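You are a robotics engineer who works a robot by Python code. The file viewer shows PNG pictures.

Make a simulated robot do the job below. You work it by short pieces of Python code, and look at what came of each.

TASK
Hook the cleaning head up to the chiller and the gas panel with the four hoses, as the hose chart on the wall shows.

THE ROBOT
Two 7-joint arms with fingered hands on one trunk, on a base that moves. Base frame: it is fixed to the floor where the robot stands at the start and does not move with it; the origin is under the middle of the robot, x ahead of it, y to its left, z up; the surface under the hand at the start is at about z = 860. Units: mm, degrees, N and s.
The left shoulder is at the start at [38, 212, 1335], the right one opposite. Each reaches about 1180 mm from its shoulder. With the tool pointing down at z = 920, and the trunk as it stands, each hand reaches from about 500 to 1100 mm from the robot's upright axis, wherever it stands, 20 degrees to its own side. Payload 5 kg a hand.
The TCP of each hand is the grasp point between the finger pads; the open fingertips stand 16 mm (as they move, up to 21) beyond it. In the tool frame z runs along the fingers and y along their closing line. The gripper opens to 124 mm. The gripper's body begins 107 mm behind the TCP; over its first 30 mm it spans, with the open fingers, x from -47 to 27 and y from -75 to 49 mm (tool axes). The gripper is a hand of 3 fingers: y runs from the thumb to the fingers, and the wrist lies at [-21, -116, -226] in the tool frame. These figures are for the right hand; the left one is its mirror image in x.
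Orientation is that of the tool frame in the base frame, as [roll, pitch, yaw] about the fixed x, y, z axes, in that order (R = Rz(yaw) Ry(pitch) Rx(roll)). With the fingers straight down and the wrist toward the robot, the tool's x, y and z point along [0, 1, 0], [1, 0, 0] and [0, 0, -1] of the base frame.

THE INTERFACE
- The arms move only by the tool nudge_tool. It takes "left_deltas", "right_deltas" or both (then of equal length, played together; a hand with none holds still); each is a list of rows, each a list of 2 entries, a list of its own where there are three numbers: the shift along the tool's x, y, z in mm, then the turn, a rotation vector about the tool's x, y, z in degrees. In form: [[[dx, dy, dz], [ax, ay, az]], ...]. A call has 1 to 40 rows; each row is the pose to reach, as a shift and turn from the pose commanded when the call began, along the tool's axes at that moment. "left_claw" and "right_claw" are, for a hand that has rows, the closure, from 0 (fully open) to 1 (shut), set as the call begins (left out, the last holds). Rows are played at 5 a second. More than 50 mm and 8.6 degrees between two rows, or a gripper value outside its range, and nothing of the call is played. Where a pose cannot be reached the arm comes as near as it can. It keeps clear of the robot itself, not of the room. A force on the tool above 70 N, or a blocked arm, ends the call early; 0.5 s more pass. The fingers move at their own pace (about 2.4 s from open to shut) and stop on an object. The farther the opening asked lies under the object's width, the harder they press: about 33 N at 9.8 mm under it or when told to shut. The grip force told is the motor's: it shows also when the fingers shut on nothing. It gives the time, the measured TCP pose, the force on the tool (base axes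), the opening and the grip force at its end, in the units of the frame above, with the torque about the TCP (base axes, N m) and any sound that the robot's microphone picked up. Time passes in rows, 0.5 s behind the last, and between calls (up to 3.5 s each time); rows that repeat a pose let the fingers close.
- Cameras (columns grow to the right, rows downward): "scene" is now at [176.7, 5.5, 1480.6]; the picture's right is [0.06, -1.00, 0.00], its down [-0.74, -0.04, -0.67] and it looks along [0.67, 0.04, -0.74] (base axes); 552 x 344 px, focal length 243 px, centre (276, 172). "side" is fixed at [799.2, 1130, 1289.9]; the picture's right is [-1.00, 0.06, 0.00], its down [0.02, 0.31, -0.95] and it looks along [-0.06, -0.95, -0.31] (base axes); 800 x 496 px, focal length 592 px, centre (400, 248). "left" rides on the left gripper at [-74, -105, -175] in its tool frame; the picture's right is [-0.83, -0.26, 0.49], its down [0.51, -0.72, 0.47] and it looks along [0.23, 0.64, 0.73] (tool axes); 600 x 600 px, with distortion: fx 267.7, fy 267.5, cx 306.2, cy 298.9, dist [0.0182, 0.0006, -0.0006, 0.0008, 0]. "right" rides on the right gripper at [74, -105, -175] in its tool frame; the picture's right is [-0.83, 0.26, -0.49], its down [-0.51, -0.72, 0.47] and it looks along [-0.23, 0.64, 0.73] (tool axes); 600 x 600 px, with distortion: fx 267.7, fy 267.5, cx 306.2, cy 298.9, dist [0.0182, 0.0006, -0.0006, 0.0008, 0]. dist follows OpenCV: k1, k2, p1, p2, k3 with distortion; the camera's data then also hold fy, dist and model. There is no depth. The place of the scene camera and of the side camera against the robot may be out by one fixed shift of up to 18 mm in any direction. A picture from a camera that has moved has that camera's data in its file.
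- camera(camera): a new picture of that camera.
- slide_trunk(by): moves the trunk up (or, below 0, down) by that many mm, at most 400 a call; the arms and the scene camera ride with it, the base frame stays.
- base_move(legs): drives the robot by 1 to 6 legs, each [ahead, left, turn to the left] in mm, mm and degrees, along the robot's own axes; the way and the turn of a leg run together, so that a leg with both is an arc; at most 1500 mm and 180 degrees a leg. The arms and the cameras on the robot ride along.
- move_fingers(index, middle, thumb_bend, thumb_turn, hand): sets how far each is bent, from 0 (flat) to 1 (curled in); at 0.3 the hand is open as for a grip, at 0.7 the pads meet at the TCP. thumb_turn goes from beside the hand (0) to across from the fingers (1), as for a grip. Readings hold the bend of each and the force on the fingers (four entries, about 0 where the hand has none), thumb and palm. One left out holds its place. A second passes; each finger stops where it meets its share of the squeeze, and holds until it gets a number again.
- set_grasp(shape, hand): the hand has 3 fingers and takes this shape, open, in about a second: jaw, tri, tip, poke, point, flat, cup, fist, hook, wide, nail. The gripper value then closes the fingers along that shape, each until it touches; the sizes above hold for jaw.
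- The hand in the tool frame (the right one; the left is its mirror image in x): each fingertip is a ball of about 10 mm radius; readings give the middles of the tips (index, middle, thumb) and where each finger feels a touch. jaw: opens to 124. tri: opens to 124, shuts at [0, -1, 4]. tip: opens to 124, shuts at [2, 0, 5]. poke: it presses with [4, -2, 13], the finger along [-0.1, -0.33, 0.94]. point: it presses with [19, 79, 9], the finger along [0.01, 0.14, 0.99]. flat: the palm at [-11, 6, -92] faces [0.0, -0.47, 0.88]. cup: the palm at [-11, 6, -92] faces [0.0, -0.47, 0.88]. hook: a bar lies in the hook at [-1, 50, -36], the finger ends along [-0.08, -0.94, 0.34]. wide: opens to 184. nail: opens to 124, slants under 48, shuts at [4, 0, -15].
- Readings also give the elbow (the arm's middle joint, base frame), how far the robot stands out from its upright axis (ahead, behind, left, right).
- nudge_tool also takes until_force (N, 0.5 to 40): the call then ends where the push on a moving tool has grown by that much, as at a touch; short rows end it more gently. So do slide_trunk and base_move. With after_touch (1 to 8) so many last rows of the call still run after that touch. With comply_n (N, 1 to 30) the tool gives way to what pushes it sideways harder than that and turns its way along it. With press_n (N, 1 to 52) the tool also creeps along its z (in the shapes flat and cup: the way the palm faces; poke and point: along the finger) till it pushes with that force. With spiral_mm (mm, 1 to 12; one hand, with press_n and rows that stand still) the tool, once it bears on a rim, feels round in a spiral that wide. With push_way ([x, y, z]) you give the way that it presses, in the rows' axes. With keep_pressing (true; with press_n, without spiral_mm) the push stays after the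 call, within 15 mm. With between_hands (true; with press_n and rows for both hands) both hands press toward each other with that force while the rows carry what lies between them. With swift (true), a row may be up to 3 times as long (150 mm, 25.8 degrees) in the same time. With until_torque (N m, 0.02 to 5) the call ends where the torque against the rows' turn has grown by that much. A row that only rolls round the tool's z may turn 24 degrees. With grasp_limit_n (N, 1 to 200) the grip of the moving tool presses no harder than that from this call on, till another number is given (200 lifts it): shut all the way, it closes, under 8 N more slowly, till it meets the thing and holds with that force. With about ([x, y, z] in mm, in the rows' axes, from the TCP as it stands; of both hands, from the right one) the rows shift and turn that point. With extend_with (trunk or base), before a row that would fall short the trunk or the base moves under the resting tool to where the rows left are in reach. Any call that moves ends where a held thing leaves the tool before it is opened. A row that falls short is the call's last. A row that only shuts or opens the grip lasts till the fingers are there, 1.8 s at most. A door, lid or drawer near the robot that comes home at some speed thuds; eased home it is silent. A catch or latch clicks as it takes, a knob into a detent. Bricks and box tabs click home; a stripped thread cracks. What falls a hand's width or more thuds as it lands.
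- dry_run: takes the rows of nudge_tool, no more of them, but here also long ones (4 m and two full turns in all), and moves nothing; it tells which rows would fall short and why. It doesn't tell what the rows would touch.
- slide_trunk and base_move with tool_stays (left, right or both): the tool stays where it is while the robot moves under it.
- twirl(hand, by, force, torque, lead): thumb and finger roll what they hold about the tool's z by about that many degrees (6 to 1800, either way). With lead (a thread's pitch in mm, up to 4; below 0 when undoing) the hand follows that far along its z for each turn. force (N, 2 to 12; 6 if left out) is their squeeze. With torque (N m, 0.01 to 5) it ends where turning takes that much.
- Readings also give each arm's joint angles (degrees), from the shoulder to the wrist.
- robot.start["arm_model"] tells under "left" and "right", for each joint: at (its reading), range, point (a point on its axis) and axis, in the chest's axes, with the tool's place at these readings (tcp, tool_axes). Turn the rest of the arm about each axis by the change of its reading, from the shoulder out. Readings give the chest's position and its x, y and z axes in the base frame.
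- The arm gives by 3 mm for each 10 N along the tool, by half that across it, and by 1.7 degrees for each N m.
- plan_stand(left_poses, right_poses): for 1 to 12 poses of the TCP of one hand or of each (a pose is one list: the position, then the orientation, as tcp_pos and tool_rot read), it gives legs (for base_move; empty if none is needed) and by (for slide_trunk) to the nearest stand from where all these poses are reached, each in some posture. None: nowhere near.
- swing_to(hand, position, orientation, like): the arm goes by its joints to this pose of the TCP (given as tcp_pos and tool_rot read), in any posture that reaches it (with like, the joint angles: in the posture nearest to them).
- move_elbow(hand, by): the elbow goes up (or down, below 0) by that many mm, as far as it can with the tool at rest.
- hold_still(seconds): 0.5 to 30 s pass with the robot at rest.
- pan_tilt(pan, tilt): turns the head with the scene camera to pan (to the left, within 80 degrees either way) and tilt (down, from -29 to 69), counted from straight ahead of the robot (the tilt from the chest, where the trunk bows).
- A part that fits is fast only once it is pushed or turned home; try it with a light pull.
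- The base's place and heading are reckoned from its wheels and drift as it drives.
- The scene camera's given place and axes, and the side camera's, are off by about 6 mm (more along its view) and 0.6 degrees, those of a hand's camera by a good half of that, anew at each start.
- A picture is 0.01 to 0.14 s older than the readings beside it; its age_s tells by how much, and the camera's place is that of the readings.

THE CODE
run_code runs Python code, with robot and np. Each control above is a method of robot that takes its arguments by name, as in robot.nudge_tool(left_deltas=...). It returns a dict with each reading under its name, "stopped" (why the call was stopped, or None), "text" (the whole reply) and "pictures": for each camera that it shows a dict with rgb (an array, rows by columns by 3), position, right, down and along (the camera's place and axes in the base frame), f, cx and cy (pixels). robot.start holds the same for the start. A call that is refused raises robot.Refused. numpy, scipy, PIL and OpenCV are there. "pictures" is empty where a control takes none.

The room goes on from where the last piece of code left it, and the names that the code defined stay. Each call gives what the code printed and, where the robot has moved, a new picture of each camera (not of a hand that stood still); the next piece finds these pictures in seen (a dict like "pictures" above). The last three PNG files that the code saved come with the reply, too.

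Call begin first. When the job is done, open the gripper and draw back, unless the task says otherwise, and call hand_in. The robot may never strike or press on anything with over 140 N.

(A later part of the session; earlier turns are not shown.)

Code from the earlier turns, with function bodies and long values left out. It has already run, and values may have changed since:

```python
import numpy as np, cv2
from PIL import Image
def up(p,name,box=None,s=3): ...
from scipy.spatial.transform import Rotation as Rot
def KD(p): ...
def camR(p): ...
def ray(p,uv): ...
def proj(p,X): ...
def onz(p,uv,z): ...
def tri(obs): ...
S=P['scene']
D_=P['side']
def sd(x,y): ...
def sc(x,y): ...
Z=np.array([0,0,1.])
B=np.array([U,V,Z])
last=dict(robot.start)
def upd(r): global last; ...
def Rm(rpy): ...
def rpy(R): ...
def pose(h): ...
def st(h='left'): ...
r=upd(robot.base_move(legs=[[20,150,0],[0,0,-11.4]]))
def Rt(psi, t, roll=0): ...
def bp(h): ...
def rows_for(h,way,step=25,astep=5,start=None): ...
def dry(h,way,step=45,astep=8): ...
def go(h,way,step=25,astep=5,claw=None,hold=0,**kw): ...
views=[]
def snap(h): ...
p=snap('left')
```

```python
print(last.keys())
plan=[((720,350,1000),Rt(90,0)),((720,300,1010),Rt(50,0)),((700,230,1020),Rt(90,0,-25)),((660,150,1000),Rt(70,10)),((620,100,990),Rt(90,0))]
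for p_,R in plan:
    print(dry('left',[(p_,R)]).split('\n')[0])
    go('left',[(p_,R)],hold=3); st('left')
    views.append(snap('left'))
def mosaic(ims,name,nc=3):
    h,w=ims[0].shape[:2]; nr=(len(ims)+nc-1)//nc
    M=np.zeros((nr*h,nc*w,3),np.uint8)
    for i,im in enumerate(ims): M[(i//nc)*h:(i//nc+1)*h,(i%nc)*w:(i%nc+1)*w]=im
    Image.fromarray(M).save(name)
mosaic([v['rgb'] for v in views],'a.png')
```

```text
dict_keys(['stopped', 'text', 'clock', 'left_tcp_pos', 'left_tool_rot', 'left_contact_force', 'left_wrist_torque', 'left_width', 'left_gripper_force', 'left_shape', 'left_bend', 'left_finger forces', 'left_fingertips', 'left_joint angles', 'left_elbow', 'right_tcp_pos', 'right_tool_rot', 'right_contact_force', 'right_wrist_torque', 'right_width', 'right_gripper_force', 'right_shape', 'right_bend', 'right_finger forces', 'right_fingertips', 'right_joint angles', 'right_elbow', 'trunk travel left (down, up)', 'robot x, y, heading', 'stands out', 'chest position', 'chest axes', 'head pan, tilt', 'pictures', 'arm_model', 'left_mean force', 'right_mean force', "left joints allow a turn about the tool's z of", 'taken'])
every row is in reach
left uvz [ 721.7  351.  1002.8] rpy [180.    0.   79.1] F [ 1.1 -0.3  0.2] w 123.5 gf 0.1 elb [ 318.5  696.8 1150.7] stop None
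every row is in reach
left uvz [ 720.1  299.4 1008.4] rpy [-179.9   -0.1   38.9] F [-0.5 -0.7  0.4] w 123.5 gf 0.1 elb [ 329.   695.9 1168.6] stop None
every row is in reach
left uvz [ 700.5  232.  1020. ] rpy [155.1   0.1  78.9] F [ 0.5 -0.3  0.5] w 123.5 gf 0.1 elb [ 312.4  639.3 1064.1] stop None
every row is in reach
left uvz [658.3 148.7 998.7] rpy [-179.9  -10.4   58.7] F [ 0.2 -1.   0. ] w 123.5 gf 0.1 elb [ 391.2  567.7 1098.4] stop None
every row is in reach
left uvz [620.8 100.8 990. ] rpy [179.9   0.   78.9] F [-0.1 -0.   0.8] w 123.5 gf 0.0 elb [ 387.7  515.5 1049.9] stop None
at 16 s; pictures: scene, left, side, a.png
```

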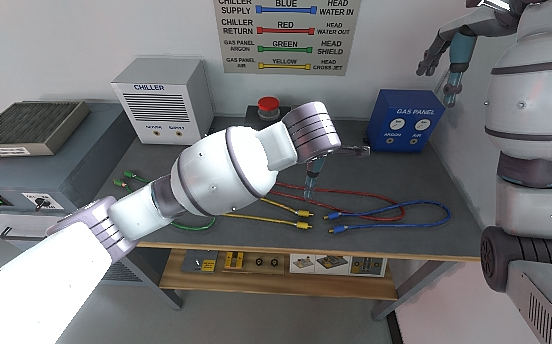

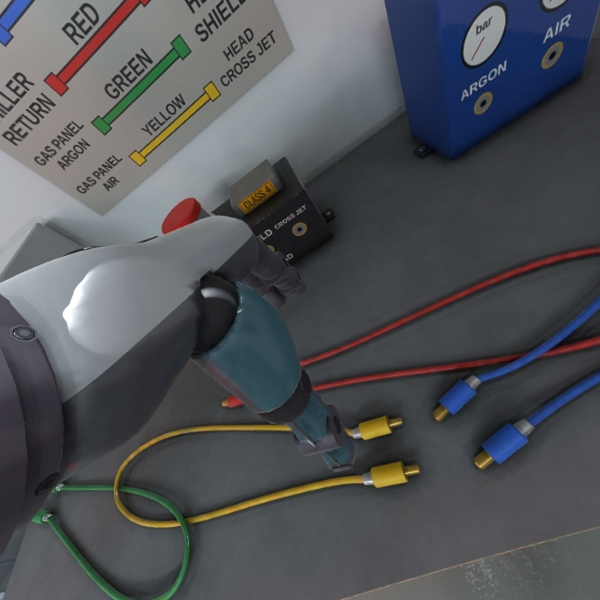

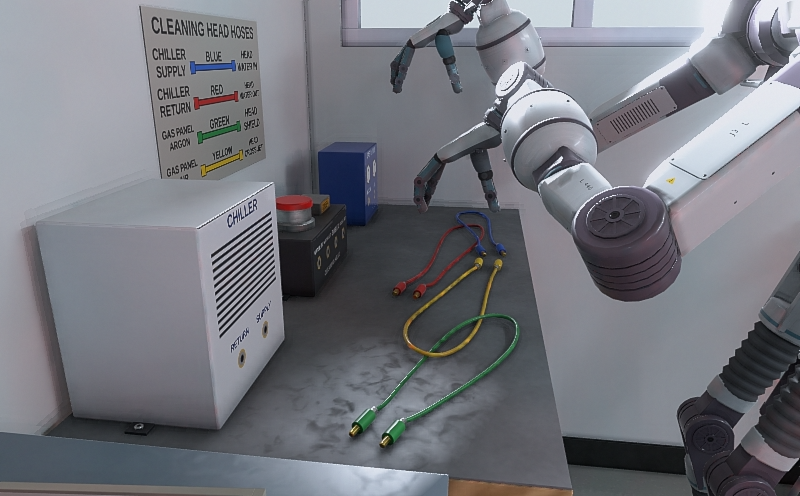

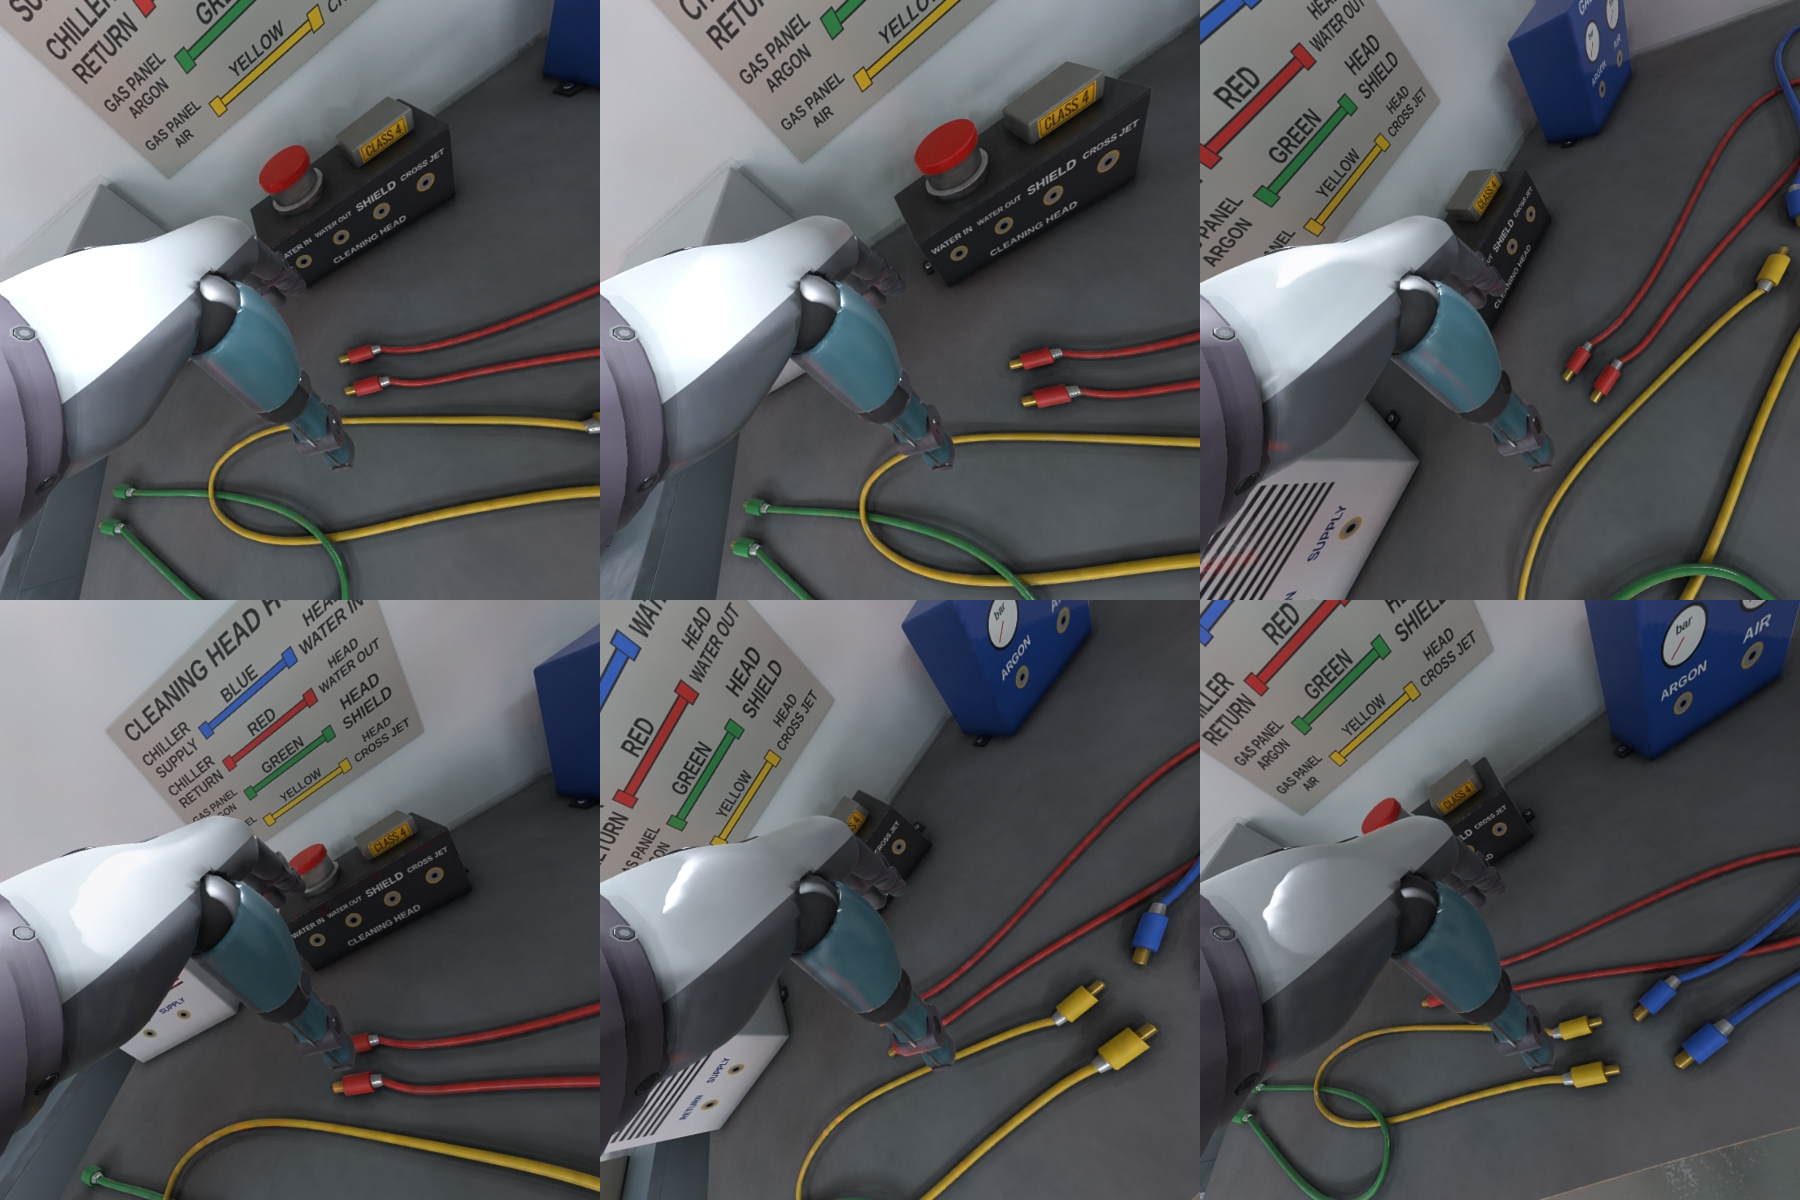

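```python
from scipy.optimize import least_squares
from scipy.ndimage import map_coordinates, gaussian_filter
ports={'ret':[853,630,923.],'sup':[853,544,923.],'win':[853,266,923.],'wout':[853,202,923.],'shield':[853,139,923.],'cross':[853,76,923.],'argon':[853,-212,923.],'air':[853,-295,923.]}
ports={k:np.array(v,float) for k,v in ports.items()}
def pb(p,X): return proj(p,np.atleast_2d(X)@B)
def rectify(p,c,e1,e2,half=25,res=0.25):
    g=np.arange(-half,half+1e-6,res); a,b=np.meshgrid(g,g)
    X=np.array(c)+a.reshape(-1,1)*np.array(e1)+b.reshape(-1,1)*np.array(e2)
    uv=pb(p,X).reshape(len(g),len(g),2).astype(np.float32)
    return cv2.remap(p['rgb'],uv[...,0],uv[...,1],cv2.INTER_CUBIC)
def find_port(p,c,half=26,res=0.5):
    im=rectify(p,c,[0,-1,0],[0,0,-1],half,res).astype(np.float32)
    yl=(im[...,0]+im[...,1])/2-im[...,2]
    g=np.arange(-15,15.01,res);a,b=np.meshgrid(g,g);r=np.hypot(a,b)
    T=np.exp(-((r-10.5)/1.8)**2).astype(np.float32)
    m=cv2.matchTemplate(yl,T,cv2.TM_CCOEFF_NORMED)
    j,i=np.unravel_index(m.argmax(),m.shape); sc_=m.max()
    dv=-(i*res+15-half);dz=-(j*res+15-half)
    c2=np.array(c)+[0,dv,dz]
    # refine by point symmetry
    img=p['rgb'].astype(float)
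    g=np.arange(-13.5,13.6,0.75);a,b=np.meshgrid(g,g);mk=(np.hypot(a,b)<13.5)&(a>0);off=np.c_[0*a[mk],a[mk],b[mk]]
    def f(d):
        cc=c2+[0,d[0],d[1]];u1=pb(p,cc+off);u2=pb(p,cc-off)
        return np.concatenate([map_coordinates(img[...,k],u1.T[::-1],order=1)-map_coordinates(img[...,k],u2.T[::-1],order=1) for k in range(3)])
    s=least_squares(f,[0.01,0.01],diff_step=None,x_scale=1,jac=lambda d:np.array([(f(d+e)-f(d-e))/0.4 for e in np.eye(2)*0.2]).T)
    c3=c2+[0,*s.x]
    return pb(p,c3),c3,sc_
vis=[['win','wout','shield','cross'],['win','wout','shield','cross'],['shield','cross','argon','air','sup'],['win','wout','shield','cross','sup','ret'],['cross','argon','air','sup','ret'],['cross','argon','air']]
obs=[];ims=[]
for v,names in zip(views,vis):
    for n in names:
        uv,c,s=find_port(v,ports[n]); print(n,uv,c,round(float(s),2)); obs.append((v,n,uv)); ims.append(rectify(v,c,[0,-1,0],[0,0,-1],20,0.25))
mosaic(ims,'a.png',7)
```

```text
win [303.4 261.1] [853.  267.6 928. ] 0.89
wout [340.7 236.9] [853.  207.2 927.5] 0.89
shield [381.  210.7] [853.  146.9 927.1] 0.9
cross [425.1 182. ] [853.   86.6 926.8] 0.9
win [358.7 253. ] [853.  271.2 930.7] 0.89
wout [403.5 225.4] [853.  211.4 930.4] 0.88
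shield [452.8 195.1] [853.  151.8 930.1] 0.66
cross [525.  164.2] [853.   72.8 911.2] 0.19
shield [311.9 246. ] [853.  151.7 929.5] 0.7
cross [333.4 213. ] [853.   85.9 924.5] 0.17
argon [410.2  76.7] [ 853.  -216.9  925.3] 0.04
air [431.5  46.3] [ 853.  -313.3  915.8] 0.05
sup [150.3 527.6] [853.  538.  930.3] 0.87
win [316.9 339.7] [853.  266.7 926.5] 0.89
wout [353.1 319.7] [853.  205.9 926.2] 0.9
shield [391.9 298.2] [853.  145.3 925.9] 0.91
cross [434.1 274.9] [853.   84.8 925.6] 0.91
sup [183.3 414.2] [853.  536.7 927.3] 0.81
ret [149.4 433.1] [853.  617.9 927.8] 0.73
cross [298.4 246.4] [853.   79.4 927.4] 0.89
argon [425.9  73.4] [ 853.  -203.8  922.5] 0.14
air [472.7   5.8] [ 853.  -294.   924.5] 0.13
sup [135.7 468.8] [853.  528.4 931.1] 0.24
ret [ 91.1 521. ] [853.  643.4 942. ] 0.14
cross [299.1 228.9] [853.   76.2 926.4] 0.88
argon [482.7 103. ] [ 853.  -200.4  925.7] 0.6
air [558.  53.] [ 853.  -286.8  922.9] 0.13
at 16 s; pictures: a.png
```

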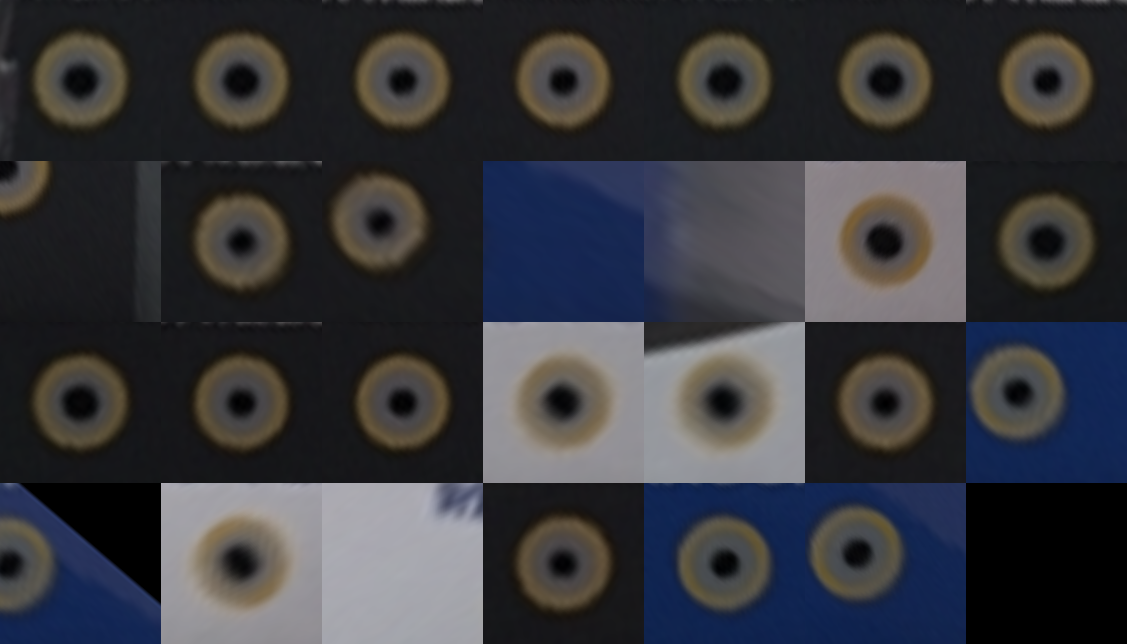

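```python
good=[o for o in obs if o[1] in('win','wout')]
for n in('win','wout'):
    X,e=tri([(v,uv) for v,m,uv in good if m==n]);print(n,B@X,e)
u0=(B@X)[0]
for n,vv in zip(['ret','sup','win','wout','shield','cross','argon','air'],[623,541,262,200,138,76,-215,-297]): ports[n]=np.array([u0,vv,(B@X)[2]])
def detect_all(vs,vis,thr=0.6,half=32):
    obs=[];ims=[]
    for v,names in zip(vs,vis):
        for n in names:
            uv,c,s=find_port(v,ports[n],half); print(n,uv,c,round(float(s),2))
            if s>thr: obs.append((v,n,uv))
            ims.append(rectify(v,c,[0,-1,0],[0,0,-1],20,0.25))
    mosaic(ims,'a.png',7); return obs
obs=detect_all(views,vis,0.45)
def corr(p,d):
    q=dict(p);R=camR(p);q['position']=np.array(p['position'])+R@d[:3];R2=R@Rot.from_rotvec(np.radians(d[3:6])).as_matrix()
    q['right'],q['down'],q['along']=R2.T;return q
def BA(obs,cams):
    names=sorted({n for _,n,_ in obs})
    x0=np.concatenate([np.zeros(6*len(cams))]+[ports[n] for n in names])
    def f(x):
        r=[]
        for v,n,uv in obs:
            i=cams.index(v['name']);j=6*len(cams)+3*names.index(n)
            r.append((pb(corr(v,x[6*i:6*i+6]),x[j:j+3])-uv)/0.3)
        for i,c in enumerate(cams):
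            r.append(x[6*i:6*i+6]/(np.array([3,3,3,.35,.35,.35]) if c in('left','right') else np.array([15,15,15,.6,.6,.6])))
        return np.concatenate(r)
    s=least_squares(f,x0,loss='soft_l1')
    C=np.linalg.inv(s.jac.T@s.jac);sg=np.sqrt(np.diag(C))
    res=f(s.x)[:2*len(obs)]*0.3
    print('rms px',res.std().round(2),'max',abs(res).max().round(2))
    for i,c in enumerate(cams): print(c,np.round(s.x[6*i:6*i+6],2).tolist(),np.round(sg[6*i:6*i+6],2).tolist())
    out={}
    for k,n in enumerate(names):
        j=6*len(cams)+3*k;out[n]=s.x[j:j+3];print(n,s.x[j:j+3],sg[j:j+3])
    return {c:s.x[6*i:6*i+6] for i,c in enumerate(cams)},out
cal,pp=BA(obs,['left'])
```

```text
win [864.3 270.5 918.6] [0.8, 0.4, 0.5]
wout [864.8 207.7 917.8] [0.8, 0.5, 0.6]
win [303.4 261.1] [864.8 270.2 917.5] 0.91
wout [340.7 236.9] [864.8 207.2 917. ] 0.91
shield [381.  210.7] [864.8 144.4 916.6] 0.93
cross [425.1 182. ] [864.8  81.5 916.2] 0.93
win [358.7 253. ] [864.8 270.9 918.2] 0.92
wout [403.5 225.5] [864.8 208.1 917.9] 0.93
shield [452.8 195.1] [864.8 145.5 917.6] 0.93
cross [507.8 161.2] [864.8  82.9 917.3] 0.94
shield [311.9 246. ] [864.8 144.5 917.9] 0.87
cross [330.3 213.7] [864.8  81.7 917.9] 0.85
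argon [401.7  88.7] [ 864.8 -203.8  917.1] 0.44
air [419.2  57.7] [ 864.8 -285.8  917.5] 0.43
sup [150.3 527.6] [864.8 548.3 918.7] 0.93
win [316.9 339.7] [864.8 270.7 918.8] 0.91
wout [353.1 319.7] [864.8 207.7 918.5] 0.92
shield [391.9 298.2] [864.8 144.9 918.2] 0.93
cross [434.1 274.9] [864.8  82.2 918. ] 0.94
sup [183.3 414.2] [864.8 550.7 919.7] 0.84
ret [149.4 433.1] [864.8 634.8 920.2] 0.83
cross [298.4 246.4] [864.8  79.1 919.1] 0.91
argon [421.7  76.7] [ 864.8 -206.8  916.5] 0.65
air [462.8  19.7] [ 864.8 -289.   915.9] 0.62
sup [135.7 468.8] [864.8 544.3 922.9] 0.82
ret [109.4 504.4] [864.8 627.  923.7] 0.79
cross [299.1 228.9] [864.8  77.9 918. ] 0.9
argon [482.7 103. ] [ 864.8 -208.4  917.2] 0.68
air [551.7  55.1] [ 864.8 -290.4  917.1] 0.69
rms px 0.28 max 1.35
left [-1.76, 2.81, -1.55, 0.24, 0.15, -0.63] [1.47, 1.16, 0.96, 0.15, 0.2, 0.12]
air [ 874.7 -297.6  915.5] [3.8 4.  3.9]
argon [ 874.5 -213.4  914.9] [3.4 2.8 3.5]
cross [868.5  80.8 916.6] [0.9 0.9 1.1]
ret [883.5 663.8 903.3] [ 9.7 14.3  5.9]
shield [867.4 144.8 916.8] [1.1 0.8 1.2]
sup [862.  549.5 917.2] [1.7 1.6 1.8]
win [866.7 272.  916.4] [1.4 0.8 1.4]
wout [867.1 208.4 916.5] [1.3 0.8 1.3]
at 16 s; pictures: a.png
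```

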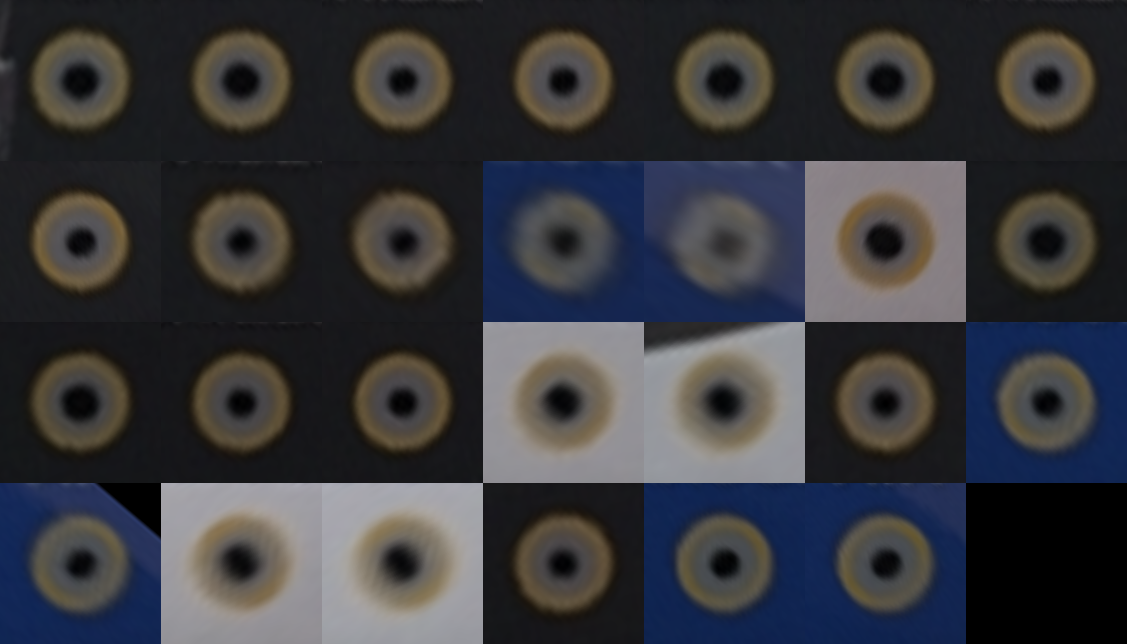

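```python
print('machine top corner',B@tri([(S,sc(243,468)),(D_,(447,475))])[0], 'filter',B@onz(S,sc(240,350),1010))
upd(robot.move_elbow(hand='left',by=150)); st('left'); print(last['left_joint angles'])
v2=[]
plan=[((720,440,1010),Rt(45,0)),((750,500,1000),Rt(15,0)),((720,690,1030),Rt(90,0)),((740,620,1010),Rt(100,0,-15))]
for p_,R in plan:
    t=dry('left',[(p_,R)]).split('\n')[0];print(t)
    if 'every row' not in t: continue
    go('left',[(p_,R)],hold=4); st('left')
    v2.append(snap('left'))
mosaic([v['rgb'] for v in v2],'a.png',2)
```

```text
machine top corner [579.5 812.7 923.3] filter [ 668.4  840.9 1010. ]
left uvz [621.  100.9 990.1] rpy [179.9   0.   78.8] F [-0.6  0.9 -0.2] w 123.5 gf 0.1 elb [ 443.3  560.4 1188.3] stop None
[86.5, 29.0, -83.6, 117.0, 36.0, -91.7, 84.3]
every row is in reach
left uvz [ 720.2  437.9 1011.5] rpy [179.6   0.1  33.6] F [ 0.5 -0.2 -0.2] w 123.5 gf 0.1 elb [ 275.5  764.7 1268.4] stop None
every row is in reach
left uvz [748.4 503.4 999. ] rpy [-179.9    0.2    3.9] F [-0.3  0.   0.2] w 123.5 gf 0.1 elb [ 316.4  738.5 1251.3] stop None
every row is in reach
left uvz [ 720.4  689.3 1029.2] rpy [-180.    -0.3   78.9] F [-0.3 -0.1  0. ] w 123.5 gf 0.1 elb [ 178.9  815.3 1304. ] stop None
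every row is in reach
left uvz [ 739.   622.9 1011.4] rpy [164.9  -0.2  88.8] F [ 0.4 -0.1 -0.5] w 123.5 gf 0.0 elb [ 182.1  812.  1280.8] stop None
at 30 s; pictures: scene, left, side, a.png
```

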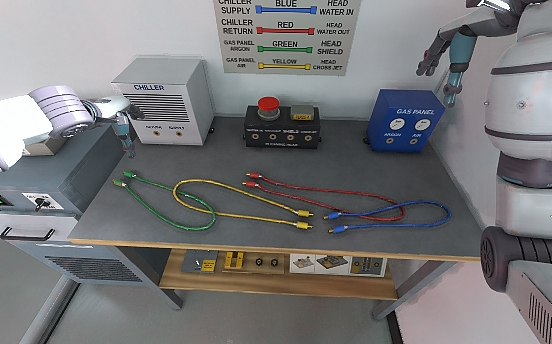

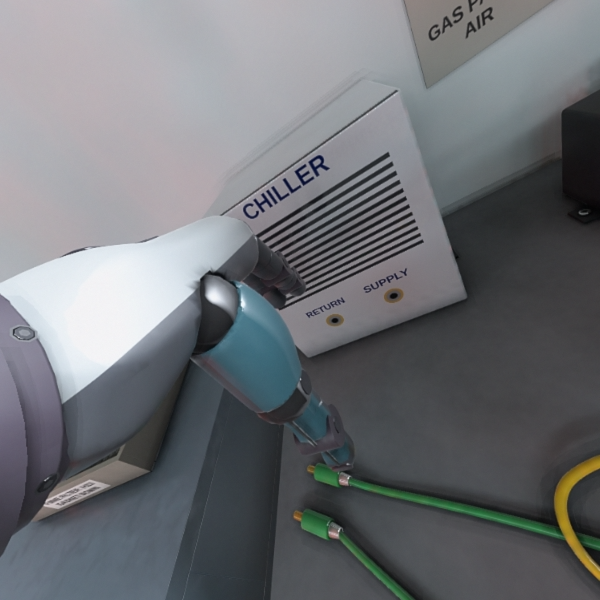

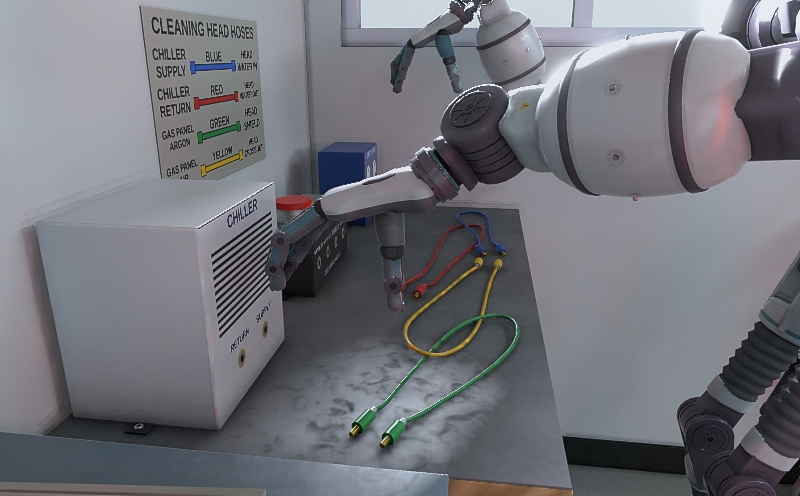

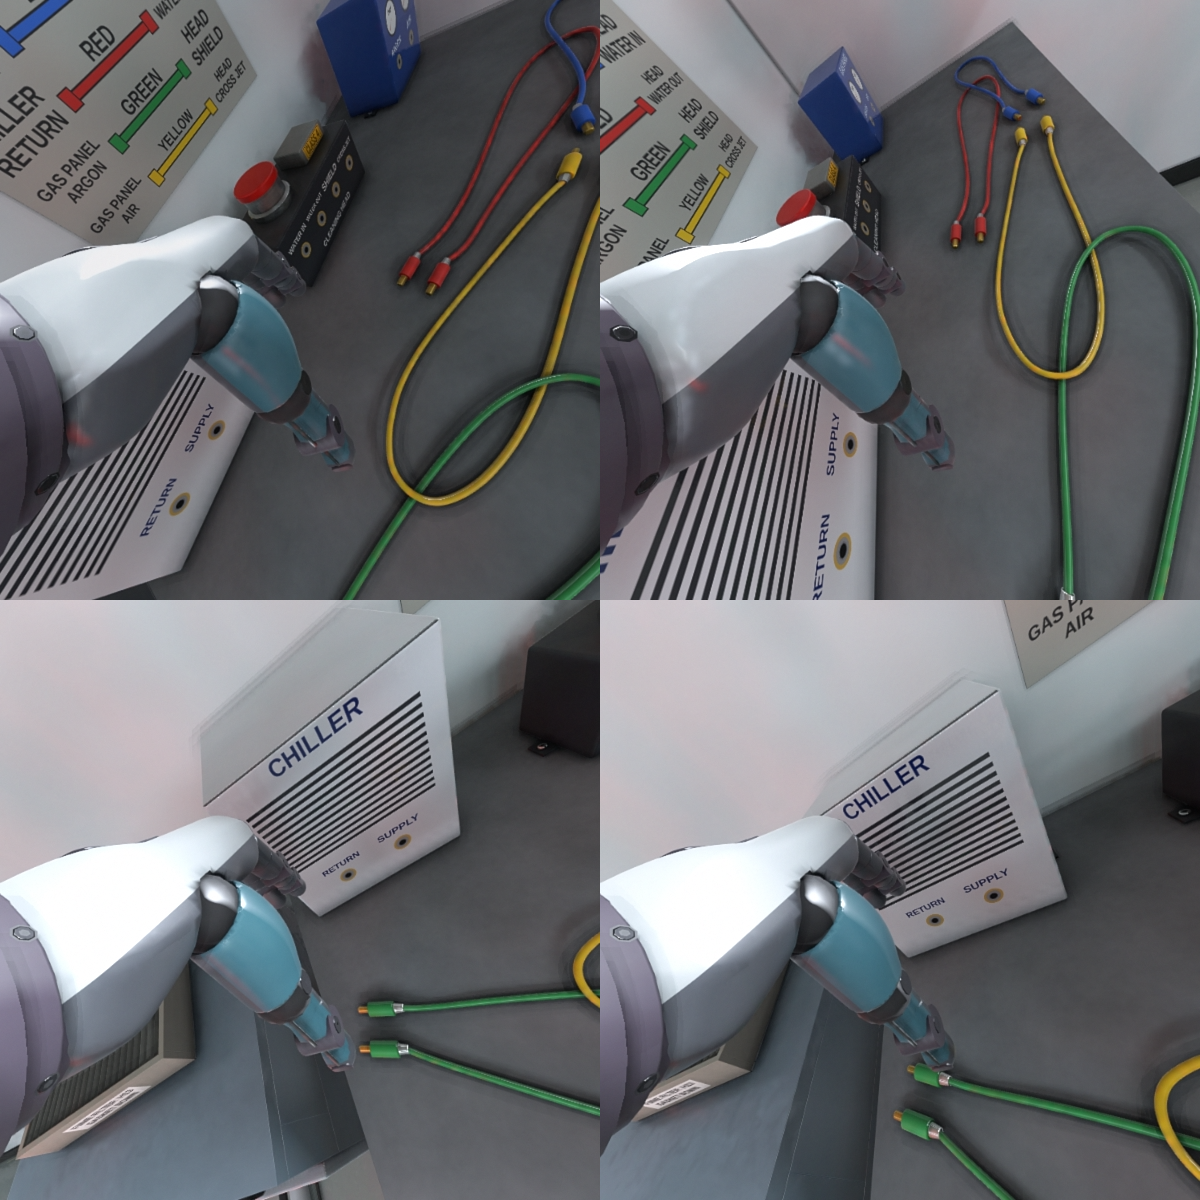

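```python
for n in ports: ports[n]=pp[n].copy()
ports['ret']=np.array([863,633,917.])
obs2=detect_all(v2,[['win','wout','shield','cross','sup','ret'],['sup','ret'],['sup','ret'],['sup','ret']],0.6)
allobs=obs+obs2
cal,pp=BA(allobs,['left'])
for n in ports: ports[n]=pp[n].copy()
```

```text
win [305.8 249.4] [866.7 270.1 915.1] 0.85
wout [321.4 218. ] [867.1 206.1 914.6] 0.82
shield [335.6 189.1] [867.4 142.1 914.3] 0.81
cross [348.9 162.3] [868.5  76.8 913.2] 0.77
sup [216.3 429.6] [862.  549.9 920.3] 0.92
ret [179.5 503.6] [863.  633.1 919.2] 0.93
sup [249.9 443.9] [862.  551.2 916.6] 0.94
ret [242.5 550.1] [863.  634.8 914.9] 0.96
sup [402.2 241.5] [862.  554.9 919.2] 0.9
ret [347.9 274.6] [863.  637.  918.5] 0.89
sup [393.2 295.4] [862.  553.4 919.4] 0.93
ret [334.5 320. ] [863.  635.5 919.1] 0.89
rms px 0.34 max 0.91
left [-4.01, 2.23, -1.48, -0.13, 0.56, -0.48] [1.03, 0.95, 0.61, 0.1, 0.14, 0.05]
air [ 883.3 -307.2  906.3] [3.6 3.6 2.9]
argon [ 881.  -218.9  907.2] [3.1 2.4 2.6]
cross [867.3  81.2 914.6] [0.7 0.5 1. ]
ret [864.8 638.5 913.4] [0.8 0.4 1.2]
shield [867.  145.1 914.4] [0.8 0.5 1. ]
sup [865.8 554.5 913.1] [0.5 0.4 1. ]
win [866.6 272.7 913.8] [0.7 0.5 1. ]
wout [866.7 208.8 914.1] [0.8 0.5 1. ]
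at 30 s; pictures: a.png
```

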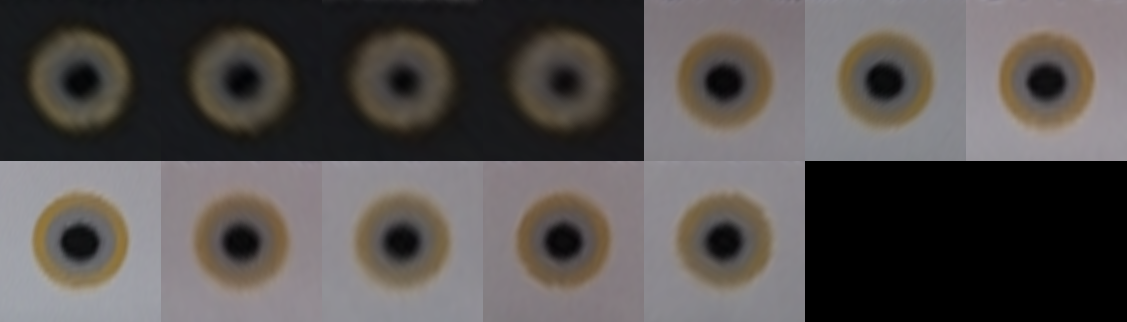

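```python
def BA2(obs,cams,line=True):
    names=sorted({n for _,n,_ in obs}); vs=[]
    for v,_,_ in obs:
        if not any(v is w for w in vs): vs.append(v)
    vi=[[i for i,w in enumerate(vs) if w is v][0] for v,_,_ in obs]
    nc=6*len(cams);npt=3*len(names)
    x0=np.concatenate([np.zeros(nc)]+[ports[n] for n in names]+[np.zeros(6*len(vs))])
    def f(x):
        r=[];Pn=x[nc:nc+npt].reshape(-1,3);dv=x[nc+npt:].reshape(-1,6)
        cv=[corr(v,x[6*cams.index(v['name']):][:6]+dv[i]) for i,v in enumerate(vs)]
        for (v,n,uv),i in zip(obs,vi): r.append((pb(cv[i],Pn[names.index(n)])-uv)/0.15)
        for i,c in enumerate(cams):
            r.append(x[6*i:6*i+6]/(np.array([3,3,3,.35,.35,.35]) if c in('left','right') else np.array([15,15,15,.6,.6,.6])))
        r.append((dv/np.array([.4,.4,.4,.1,.1,.1])).ravel())
        if line:
            r.append((Pn[:,2]-Pn[:,2].mean())/0.5)
            r.append((Pn[:,0]-np.polyval(np.polyfit(Pn[:,1],Pn[:,0],1),Pn[:,1]))/1.0)
        return np.concatenate(r)
    s=least_squares(f,x0,loss='soft_l1')
    sg=np.sqrt(np.diag(np.linalg.inv(s.jac.T@s.jac)))
    res=f(s.x)[:2*len(obs)]*0.15
    print('rms px',res.std().round(2),'max',abs(res).max().round(2),'view dev',s.x[nc+npt:].reshape(-1,6).std(0).round(2).tolist())
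    for i,c in enumerate(cams): print(c,np.round(s.x[6*i:6*i+6],2).tolist(),np.round(sg[6*i:6*i+6],2).tolist())
    out={}
    for k,n in enumerate(names):
        j=nc+3*k;out[n]=s.x[j:j+3];print(n,s.x[j:j+3],sg[j:j+3])
    return {c:s.x[6*i:6*i+6] for i,c in enumerate(cams)},out
cal,pp=BA2(allobs,['left'])
for n in ports: ports[n]=pp[n].copy()
def C(p): return corr(p,cal[p['name']]) if p['name'] in cal else p
def top(p,c,half=50,res=0.2,grid=10):
    im=rectify(C(p),c,[0,-1,0],[-1,0,0],half,res).copy()
    n=im.shape[0]
    for k in range(int(np.ceil((c[1]-half)/grid)),int((c[1]+half)//grid)+1):
        x=int(round((c[1]-k*grid+half)/res)); 
        for y in range(0,n,8): im[y:y+2,min(x,n-1)]=255
        if k%2==0: cv2.putText(im,str(k*grid),(x-12,12),0,0.4,(0,255,255),1)
    for k in range(int(np.ceil((c[0]-half)/grid)),int((c[0]+half)//grid)+1):
        y=int(round((c[0]-k*grid+half)/res))
        for x in range(0,n,8): im[min(y,n-1),x:x+2]=255
        if k%2==0: cv2.putText(im,str(k*grid),(2,y+4),0,0.4,(0,255,255),1)
    return im
mosaic([top(views[5],(540,10,871),60),top(views[4],(560,80,871),60),top(views[1],(700,260,871),60),top(views[2],(700,260,871),60),top(v2[2],(680,690,871),60),top(v2[3],(680,690,871),60)],'a.png',3)
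```

```text
rms px 0.04 max 0.14 view dev [0.12, 0.08, 0.21, 0.03, 0.08, 0.06]
left [-2.09, 2.42, -1.66, -0.16, 0.22, -0.44] [1.21, 1.31, 1.4, 0.11, 0.13, 0.1]
air [ 870.9 -293.8  913.9] [1.8 1.7 1.9]
argon [ 870.4 -210.   913.8] [1.6 1.4 1.9]
cross [867.9  81.7 914. ] [1.  0.9 1.8]
ret [864.1 639.1 913.9] [0.9 0.8 1.9]
shield [867.6 145.6 913.9] [0.9 0.9 1.8]
sup [864.9 555.2 913.7] [0.8 0.8 1.8]
win [866.7 273.4 913.9] [0.7 0.9 1.8]
wout [867.2 209.4 913.9] [0.8 0.9 1.8]
at 30 s; pictures: a.png
```

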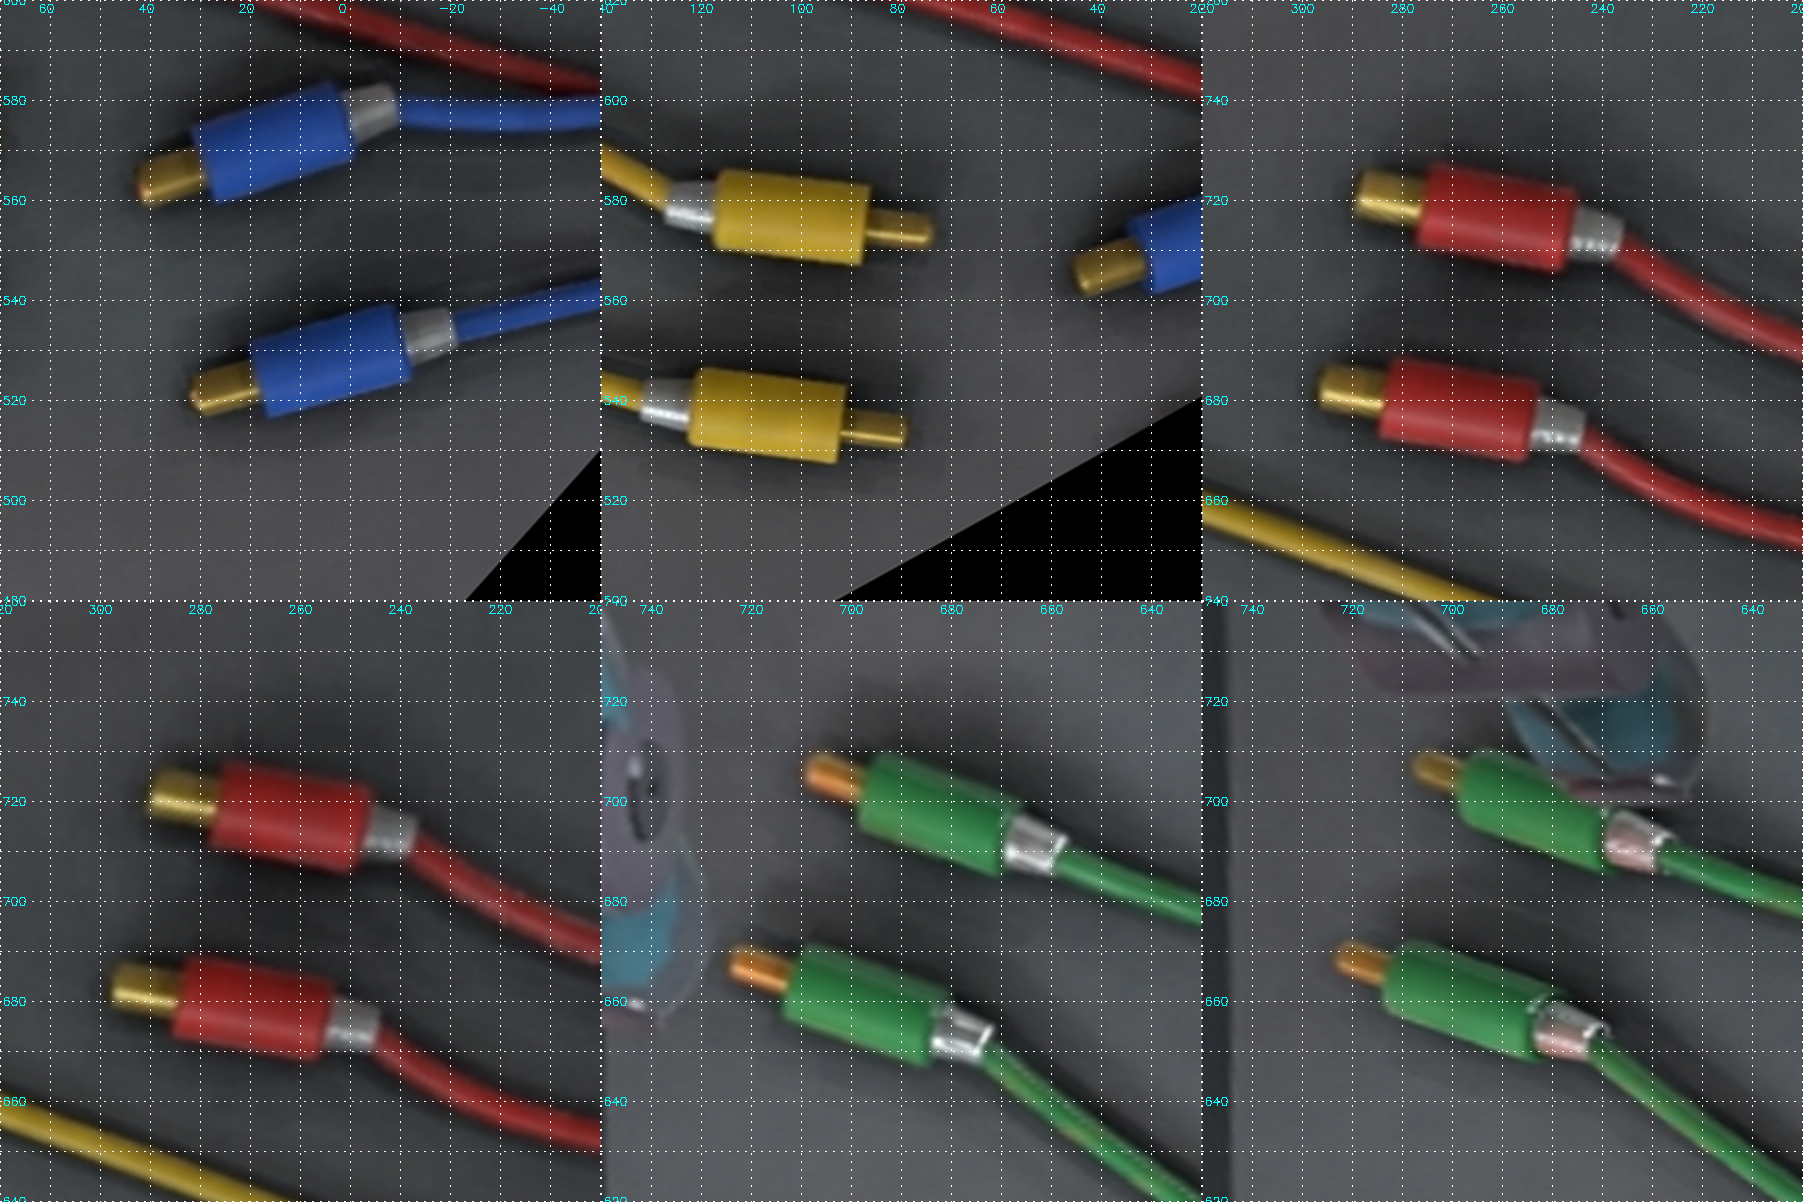

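```python
go('left',[((720,600,1020),Rt(90,0))],hold=2)
ims=[]
for sh in ['tri','tip']:
    upd(robot.set_grasp(shape=sh,hand='left')); print(sh,'open',last['left_fingertips'],last['left_bend'],last['left_width'])
    for c in (0.6,0.87):
        go('left',[((720,600,1020),Rt(90,0))],claw=c,hold=8); print(sh,c,last['left_fingertips'],last['left_bend'],last['left_width'])
    ims.append(snap('side')['rgb'][60:400,250:650]); ims.append(cv2.resize(snap('left')['rgb'][180:480,130:483],(400,340)))
go('left',[((720,600,1020),Rt(0,0))],hold=3);st('left')
ims.append(snap('side')['rgb'][60:400,250:650]); ims.append(cv2.resize(snap('scene')['rgb'][60:230,20:220],(400,340)))
mosaic([cv2.resize(i,None,fx=2,fy=2,interpolation=cv2.INTER_CUBIC) for i in ims],'a.png',2)
```

```text
tri open [[-11.8, 70.9, 4.1], [12.3, 71.4, 4.8], [0.1, -72.3, 1.7]] [0.31, 0.3, 0.3, 0.97] 122.2
tri 0.6 [[-12.8, 33.3, 5.7], [11.9, 34.3, 4.4], [-0.8, -36.3, 4.6]] [0.55, 0.54, 0.54, 1.0] 49.0
tri 0.87 [[-12.8, 17.6, 4.9], [11.9, 18.4, 5.4], [0.9, -20.2, 4.2]] [0.64, 0.64, 0.65, 1.0] 15.9
tip open [[-0.4, 70.3, 3.4], [12.7, -5.6, -52.5], [0.4, -71.3, 3.4]] [0.3, 0.91, 0.3, 0.97] 117.7
tip 0.6 [[0.0, 33.7, 4.8], [12.6, -4.0, -57.4], [-0.9, -35.1, 3.9]] [0.54, 0.93, 0.54, 1.0] 49.0
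tip 0.87 [[-2.7, 17.3, 4.8], [13.5, -4.8, -56.8], [0.4, -19.5, 2.7]] [0.65, 0.93, 0.65, 1.0] 17.0
left uvz [ 720.6  599.9 1019.9] rpy [179.5  -0.5 -11.6] F [ 0.7 -0.2 -0.3] w 18.5 gf 0.1 elb [ 298.7  753.1 1266.3] stop None
at 46 s; pictures: scene, left, side
```

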